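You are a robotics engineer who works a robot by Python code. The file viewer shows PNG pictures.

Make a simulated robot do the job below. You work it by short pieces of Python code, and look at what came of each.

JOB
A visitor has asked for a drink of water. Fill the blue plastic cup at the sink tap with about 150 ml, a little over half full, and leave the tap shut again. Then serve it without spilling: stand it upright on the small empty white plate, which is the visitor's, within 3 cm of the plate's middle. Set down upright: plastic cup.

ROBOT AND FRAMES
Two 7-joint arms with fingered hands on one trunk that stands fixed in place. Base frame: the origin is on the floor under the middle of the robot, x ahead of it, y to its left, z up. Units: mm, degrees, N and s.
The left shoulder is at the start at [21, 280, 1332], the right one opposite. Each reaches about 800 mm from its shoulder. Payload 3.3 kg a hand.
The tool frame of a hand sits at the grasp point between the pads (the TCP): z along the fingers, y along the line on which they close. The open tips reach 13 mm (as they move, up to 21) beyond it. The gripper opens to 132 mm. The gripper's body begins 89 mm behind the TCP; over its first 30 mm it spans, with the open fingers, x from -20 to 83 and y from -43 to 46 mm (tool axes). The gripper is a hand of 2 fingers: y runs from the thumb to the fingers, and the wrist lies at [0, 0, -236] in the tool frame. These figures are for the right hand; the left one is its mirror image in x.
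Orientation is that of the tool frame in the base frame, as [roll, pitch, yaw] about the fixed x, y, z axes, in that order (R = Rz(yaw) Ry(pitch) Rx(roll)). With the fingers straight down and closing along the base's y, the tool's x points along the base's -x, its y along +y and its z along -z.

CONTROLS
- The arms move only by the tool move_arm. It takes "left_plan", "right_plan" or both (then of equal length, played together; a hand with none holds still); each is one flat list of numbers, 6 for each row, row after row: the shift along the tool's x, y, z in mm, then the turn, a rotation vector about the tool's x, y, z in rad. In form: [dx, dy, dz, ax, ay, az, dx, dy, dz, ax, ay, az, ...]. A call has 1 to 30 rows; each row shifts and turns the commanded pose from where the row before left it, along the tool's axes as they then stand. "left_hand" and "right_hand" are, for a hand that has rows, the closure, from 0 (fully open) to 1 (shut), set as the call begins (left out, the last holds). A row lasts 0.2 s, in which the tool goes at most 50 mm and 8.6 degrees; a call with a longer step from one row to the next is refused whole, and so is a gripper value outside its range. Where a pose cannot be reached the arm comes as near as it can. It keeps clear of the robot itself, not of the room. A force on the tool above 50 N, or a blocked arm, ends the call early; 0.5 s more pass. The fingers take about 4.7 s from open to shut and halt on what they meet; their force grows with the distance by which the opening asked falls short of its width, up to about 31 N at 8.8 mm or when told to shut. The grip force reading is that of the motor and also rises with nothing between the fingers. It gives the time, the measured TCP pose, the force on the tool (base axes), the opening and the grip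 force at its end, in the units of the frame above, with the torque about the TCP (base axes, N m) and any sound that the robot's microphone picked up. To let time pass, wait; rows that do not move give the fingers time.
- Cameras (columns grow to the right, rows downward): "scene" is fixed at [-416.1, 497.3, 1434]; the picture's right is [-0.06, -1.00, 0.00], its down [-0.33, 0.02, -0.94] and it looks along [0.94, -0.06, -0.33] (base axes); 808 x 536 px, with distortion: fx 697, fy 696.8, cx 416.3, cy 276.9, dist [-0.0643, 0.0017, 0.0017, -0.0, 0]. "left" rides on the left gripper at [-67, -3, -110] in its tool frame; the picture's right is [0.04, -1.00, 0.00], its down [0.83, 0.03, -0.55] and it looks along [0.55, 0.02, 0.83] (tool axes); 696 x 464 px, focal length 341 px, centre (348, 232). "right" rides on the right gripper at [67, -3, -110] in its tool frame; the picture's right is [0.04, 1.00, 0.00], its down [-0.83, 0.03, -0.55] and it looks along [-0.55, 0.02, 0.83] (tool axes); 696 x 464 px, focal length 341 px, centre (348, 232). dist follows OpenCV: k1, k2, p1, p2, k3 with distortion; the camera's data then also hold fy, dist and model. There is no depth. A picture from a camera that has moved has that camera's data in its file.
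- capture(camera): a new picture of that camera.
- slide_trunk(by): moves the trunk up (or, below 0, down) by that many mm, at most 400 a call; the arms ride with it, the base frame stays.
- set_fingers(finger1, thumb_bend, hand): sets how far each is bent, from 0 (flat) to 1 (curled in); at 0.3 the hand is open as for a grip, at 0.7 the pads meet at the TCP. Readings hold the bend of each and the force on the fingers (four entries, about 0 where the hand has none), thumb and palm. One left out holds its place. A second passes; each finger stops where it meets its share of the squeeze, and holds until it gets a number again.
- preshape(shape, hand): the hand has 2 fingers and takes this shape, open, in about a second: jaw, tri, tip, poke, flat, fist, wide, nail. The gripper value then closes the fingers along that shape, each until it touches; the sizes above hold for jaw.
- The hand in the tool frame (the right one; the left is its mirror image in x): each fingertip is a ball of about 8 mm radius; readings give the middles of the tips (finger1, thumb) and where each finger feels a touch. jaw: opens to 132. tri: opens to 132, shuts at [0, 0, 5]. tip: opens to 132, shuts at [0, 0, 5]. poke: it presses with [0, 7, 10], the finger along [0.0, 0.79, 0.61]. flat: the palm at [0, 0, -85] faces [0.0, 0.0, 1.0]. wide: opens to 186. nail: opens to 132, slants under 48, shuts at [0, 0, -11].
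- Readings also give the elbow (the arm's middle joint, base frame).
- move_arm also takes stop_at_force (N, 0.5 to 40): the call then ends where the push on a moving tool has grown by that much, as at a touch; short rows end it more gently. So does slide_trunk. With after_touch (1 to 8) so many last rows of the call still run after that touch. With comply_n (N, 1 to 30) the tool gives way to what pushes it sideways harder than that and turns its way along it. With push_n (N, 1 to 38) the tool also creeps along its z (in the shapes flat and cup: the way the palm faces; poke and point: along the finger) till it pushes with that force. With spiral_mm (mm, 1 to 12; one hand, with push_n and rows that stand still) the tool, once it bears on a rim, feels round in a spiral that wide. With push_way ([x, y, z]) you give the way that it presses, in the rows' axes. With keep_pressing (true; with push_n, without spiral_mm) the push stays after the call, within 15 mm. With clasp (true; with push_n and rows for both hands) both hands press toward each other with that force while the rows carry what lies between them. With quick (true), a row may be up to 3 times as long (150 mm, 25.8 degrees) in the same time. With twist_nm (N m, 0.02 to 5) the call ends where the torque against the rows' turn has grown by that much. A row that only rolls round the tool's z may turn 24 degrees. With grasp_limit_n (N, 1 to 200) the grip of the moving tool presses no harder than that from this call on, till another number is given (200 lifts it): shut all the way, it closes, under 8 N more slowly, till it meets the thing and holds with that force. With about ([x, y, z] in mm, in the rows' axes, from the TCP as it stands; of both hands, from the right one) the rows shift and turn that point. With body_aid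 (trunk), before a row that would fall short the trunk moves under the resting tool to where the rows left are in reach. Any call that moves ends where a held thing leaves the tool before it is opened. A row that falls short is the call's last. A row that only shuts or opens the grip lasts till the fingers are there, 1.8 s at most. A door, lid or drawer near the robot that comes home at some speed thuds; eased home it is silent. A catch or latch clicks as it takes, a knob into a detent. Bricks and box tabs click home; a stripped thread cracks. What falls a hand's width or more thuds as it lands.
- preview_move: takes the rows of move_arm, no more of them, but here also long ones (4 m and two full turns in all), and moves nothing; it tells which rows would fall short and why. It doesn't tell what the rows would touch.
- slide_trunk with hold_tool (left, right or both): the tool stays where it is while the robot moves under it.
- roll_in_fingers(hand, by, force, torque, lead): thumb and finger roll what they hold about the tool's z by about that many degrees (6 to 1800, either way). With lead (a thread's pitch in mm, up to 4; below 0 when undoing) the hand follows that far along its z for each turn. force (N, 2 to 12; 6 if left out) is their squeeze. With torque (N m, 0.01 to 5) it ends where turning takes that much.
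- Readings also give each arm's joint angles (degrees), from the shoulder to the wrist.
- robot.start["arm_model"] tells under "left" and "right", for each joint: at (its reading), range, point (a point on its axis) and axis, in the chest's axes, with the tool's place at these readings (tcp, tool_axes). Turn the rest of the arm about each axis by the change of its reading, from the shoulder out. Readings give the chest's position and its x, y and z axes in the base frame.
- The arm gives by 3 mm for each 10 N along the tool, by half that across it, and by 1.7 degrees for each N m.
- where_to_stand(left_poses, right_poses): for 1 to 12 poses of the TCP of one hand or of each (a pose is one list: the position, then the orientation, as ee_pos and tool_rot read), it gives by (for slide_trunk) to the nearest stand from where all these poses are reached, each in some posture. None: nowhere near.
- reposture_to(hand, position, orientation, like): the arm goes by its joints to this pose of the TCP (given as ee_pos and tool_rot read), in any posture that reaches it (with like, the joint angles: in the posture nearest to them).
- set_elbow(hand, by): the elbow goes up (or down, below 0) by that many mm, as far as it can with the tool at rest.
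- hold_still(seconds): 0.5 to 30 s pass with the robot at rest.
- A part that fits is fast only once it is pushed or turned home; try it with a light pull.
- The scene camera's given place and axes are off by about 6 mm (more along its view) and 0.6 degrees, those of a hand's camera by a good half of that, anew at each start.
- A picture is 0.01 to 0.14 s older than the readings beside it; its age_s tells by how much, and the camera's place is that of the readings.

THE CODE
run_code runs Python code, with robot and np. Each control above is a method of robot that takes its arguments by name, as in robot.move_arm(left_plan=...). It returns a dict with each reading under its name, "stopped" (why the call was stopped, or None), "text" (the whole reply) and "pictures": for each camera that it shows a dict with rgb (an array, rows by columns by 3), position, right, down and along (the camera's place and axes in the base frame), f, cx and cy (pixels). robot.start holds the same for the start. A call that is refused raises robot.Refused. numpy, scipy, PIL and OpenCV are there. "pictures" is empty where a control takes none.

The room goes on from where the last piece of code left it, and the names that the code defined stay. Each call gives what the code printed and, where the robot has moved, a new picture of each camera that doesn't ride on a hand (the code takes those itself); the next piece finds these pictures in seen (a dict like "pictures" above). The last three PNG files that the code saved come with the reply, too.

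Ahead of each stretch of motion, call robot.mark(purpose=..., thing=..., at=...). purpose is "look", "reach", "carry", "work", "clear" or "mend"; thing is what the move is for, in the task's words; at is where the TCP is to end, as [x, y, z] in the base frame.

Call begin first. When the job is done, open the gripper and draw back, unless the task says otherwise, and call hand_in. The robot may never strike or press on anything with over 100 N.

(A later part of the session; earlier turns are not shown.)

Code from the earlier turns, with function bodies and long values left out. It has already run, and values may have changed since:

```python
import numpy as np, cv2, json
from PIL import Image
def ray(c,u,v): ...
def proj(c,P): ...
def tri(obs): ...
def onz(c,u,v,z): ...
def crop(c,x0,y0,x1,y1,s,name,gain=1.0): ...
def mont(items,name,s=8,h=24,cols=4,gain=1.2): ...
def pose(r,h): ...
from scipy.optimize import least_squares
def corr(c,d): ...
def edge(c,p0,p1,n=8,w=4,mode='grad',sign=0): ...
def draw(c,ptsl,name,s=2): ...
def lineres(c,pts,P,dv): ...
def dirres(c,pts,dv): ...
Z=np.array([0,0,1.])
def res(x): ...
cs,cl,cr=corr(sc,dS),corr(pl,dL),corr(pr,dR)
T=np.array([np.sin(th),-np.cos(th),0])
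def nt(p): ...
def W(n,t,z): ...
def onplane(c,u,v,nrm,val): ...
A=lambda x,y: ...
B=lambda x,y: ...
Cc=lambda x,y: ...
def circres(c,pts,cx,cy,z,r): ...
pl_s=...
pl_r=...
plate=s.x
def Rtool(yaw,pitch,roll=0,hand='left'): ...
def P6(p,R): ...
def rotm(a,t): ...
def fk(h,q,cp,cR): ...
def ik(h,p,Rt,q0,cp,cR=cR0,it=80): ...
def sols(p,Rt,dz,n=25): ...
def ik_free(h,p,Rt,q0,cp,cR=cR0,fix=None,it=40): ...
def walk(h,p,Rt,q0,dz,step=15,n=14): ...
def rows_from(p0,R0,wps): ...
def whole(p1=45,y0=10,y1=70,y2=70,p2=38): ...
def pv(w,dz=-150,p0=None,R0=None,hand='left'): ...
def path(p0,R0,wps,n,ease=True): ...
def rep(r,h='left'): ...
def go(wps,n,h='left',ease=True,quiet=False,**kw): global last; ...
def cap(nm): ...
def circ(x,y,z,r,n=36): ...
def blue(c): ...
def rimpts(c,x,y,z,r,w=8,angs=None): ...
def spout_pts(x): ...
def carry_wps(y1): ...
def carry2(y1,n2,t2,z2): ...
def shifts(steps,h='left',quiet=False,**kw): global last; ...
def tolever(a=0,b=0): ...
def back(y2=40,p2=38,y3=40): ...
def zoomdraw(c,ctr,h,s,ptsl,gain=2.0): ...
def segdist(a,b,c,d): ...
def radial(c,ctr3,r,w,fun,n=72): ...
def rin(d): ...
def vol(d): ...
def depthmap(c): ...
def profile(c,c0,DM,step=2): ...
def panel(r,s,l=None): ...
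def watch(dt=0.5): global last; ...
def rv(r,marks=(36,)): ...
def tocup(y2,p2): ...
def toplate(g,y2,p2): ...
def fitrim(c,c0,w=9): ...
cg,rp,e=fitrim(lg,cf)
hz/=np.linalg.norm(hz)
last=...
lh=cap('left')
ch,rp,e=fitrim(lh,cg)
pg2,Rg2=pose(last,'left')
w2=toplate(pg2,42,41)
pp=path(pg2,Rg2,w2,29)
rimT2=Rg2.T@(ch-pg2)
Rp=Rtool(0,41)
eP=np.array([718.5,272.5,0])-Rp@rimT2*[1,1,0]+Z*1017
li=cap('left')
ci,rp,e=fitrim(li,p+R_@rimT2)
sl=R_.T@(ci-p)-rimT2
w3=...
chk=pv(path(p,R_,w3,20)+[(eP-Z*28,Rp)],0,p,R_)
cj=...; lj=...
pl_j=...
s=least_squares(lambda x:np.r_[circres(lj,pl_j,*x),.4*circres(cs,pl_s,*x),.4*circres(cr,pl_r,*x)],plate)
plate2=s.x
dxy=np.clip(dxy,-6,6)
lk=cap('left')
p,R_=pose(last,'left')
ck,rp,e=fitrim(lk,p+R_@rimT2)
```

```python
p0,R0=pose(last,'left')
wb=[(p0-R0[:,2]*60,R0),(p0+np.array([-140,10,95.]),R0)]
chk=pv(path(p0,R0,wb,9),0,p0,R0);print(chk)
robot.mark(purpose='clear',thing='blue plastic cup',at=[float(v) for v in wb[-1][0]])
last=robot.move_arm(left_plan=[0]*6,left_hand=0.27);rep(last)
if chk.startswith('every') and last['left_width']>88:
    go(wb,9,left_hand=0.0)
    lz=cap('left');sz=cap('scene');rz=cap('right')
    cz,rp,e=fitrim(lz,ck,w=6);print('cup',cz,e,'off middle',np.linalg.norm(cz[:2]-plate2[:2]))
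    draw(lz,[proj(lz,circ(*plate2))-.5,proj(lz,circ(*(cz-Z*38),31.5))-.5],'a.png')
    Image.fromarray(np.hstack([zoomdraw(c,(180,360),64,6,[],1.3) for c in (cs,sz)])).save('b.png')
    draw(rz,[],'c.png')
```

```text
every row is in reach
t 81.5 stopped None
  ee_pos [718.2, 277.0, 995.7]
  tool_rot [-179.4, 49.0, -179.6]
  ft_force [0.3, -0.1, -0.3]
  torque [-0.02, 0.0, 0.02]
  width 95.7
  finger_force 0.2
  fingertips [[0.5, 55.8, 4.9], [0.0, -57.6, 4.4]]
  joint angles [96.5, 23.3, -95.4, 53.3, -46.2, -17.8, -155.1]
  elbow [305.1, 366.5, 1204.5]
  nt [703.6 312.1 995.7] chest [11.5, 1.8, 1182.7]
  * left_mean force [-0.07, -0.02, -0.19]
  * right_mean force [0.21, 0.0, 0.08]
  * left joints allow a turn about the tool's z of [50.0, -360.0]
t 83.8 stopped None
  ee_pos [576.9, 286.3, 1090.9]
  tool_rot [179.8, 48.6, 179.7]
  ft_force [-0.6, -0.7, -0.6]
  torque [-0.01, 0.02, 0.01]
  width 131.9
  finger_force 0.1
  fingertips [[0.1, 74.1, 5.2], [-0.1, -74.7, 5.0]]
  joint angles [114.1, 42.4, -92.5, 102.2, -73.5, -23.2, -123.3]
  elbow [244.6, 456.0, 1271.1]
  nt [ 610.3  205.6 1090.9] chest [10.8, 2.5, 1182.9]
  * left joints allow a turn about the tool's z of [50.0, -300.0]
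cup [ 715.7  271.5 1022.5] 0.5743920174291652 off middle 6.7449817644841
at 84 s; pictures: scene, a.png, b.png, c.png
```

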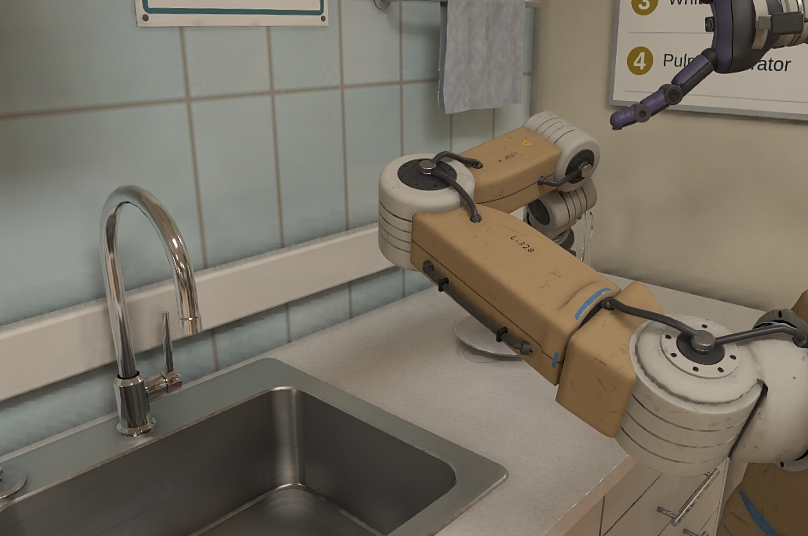

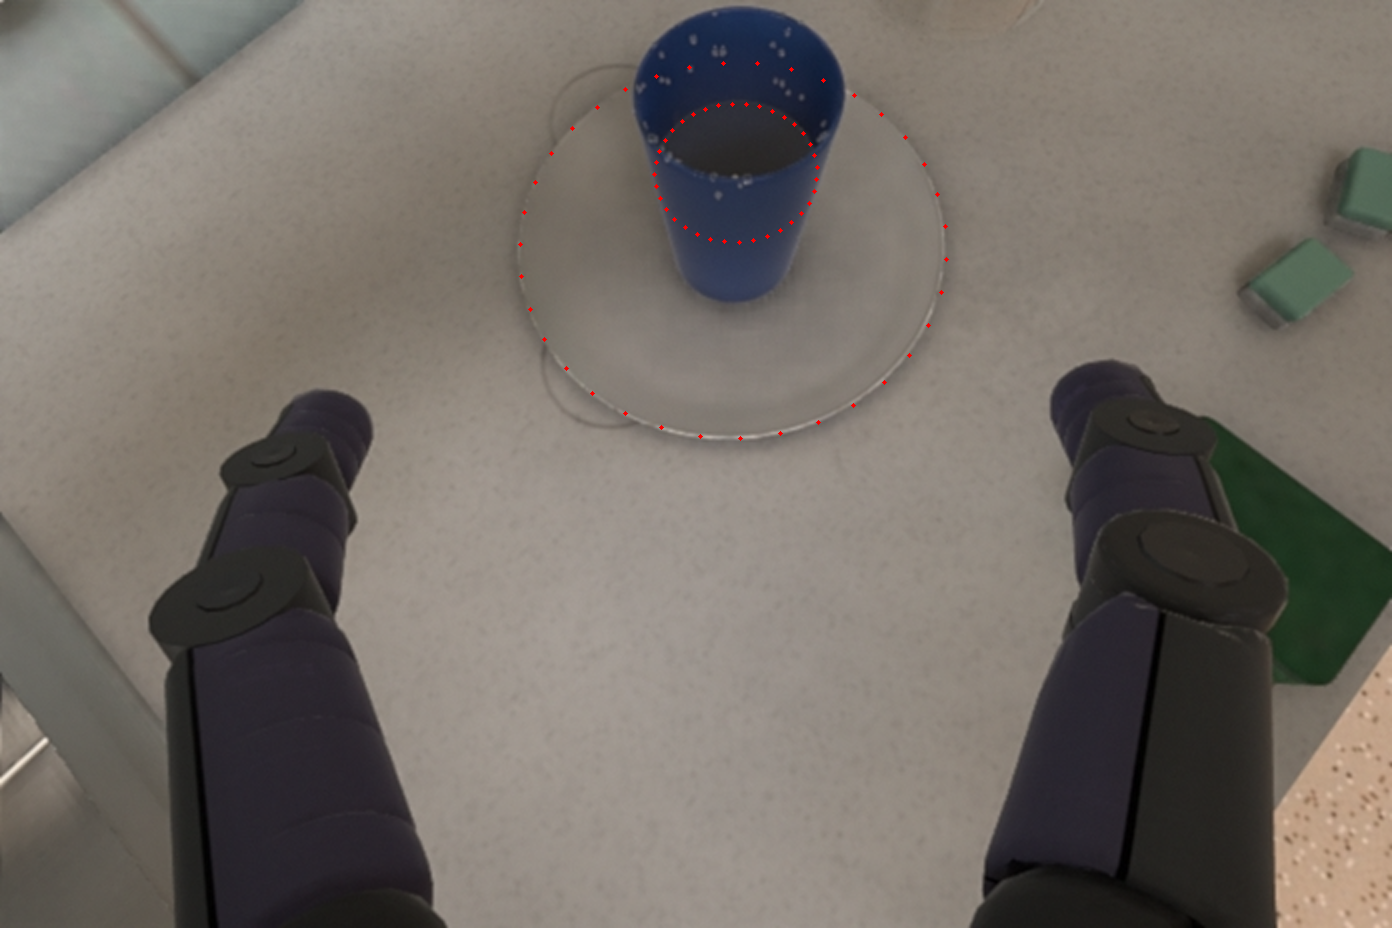

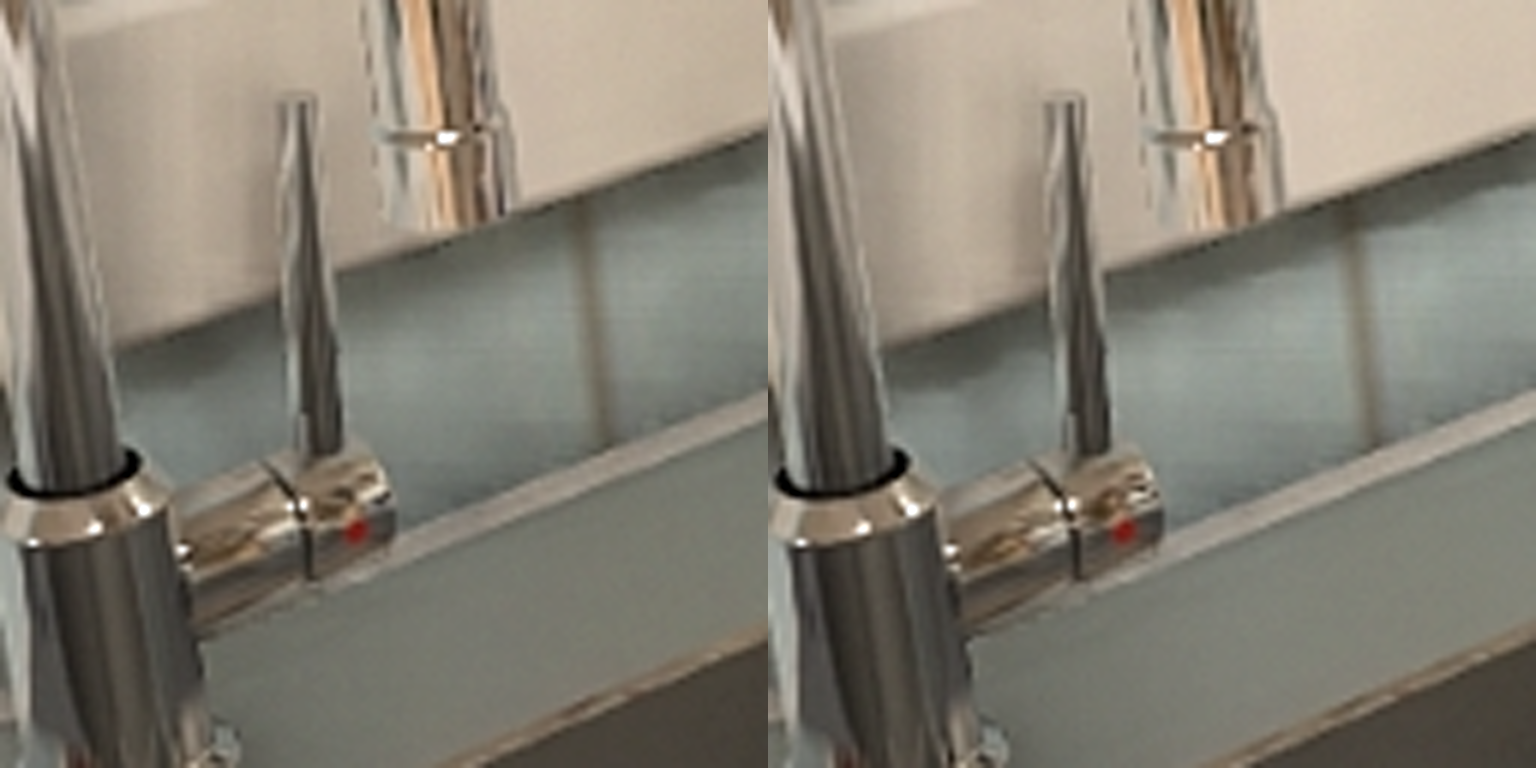

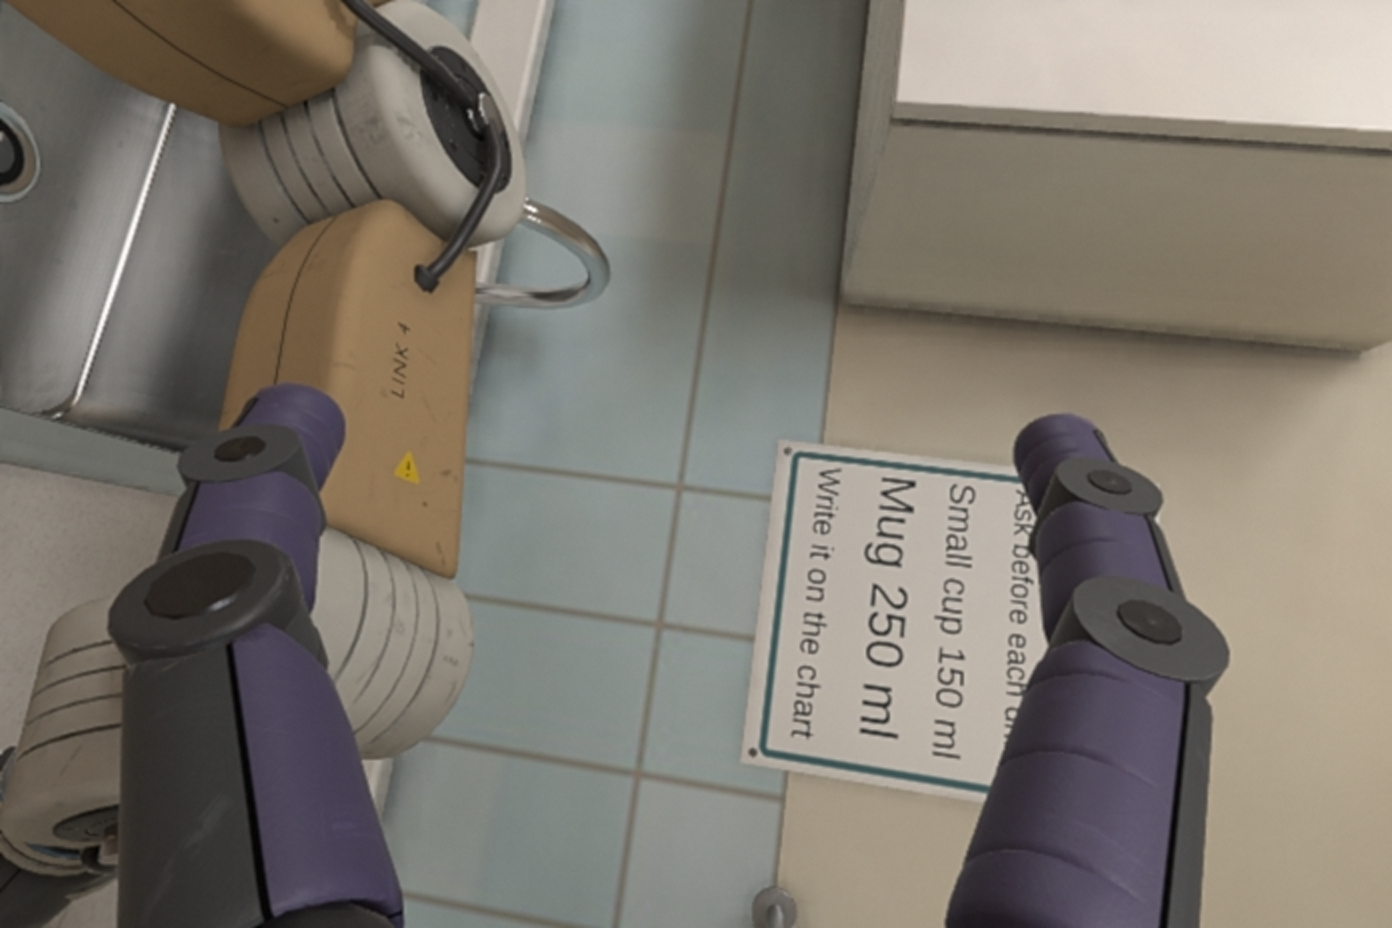

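Request:
hand_in()

```text
Handed in.
```

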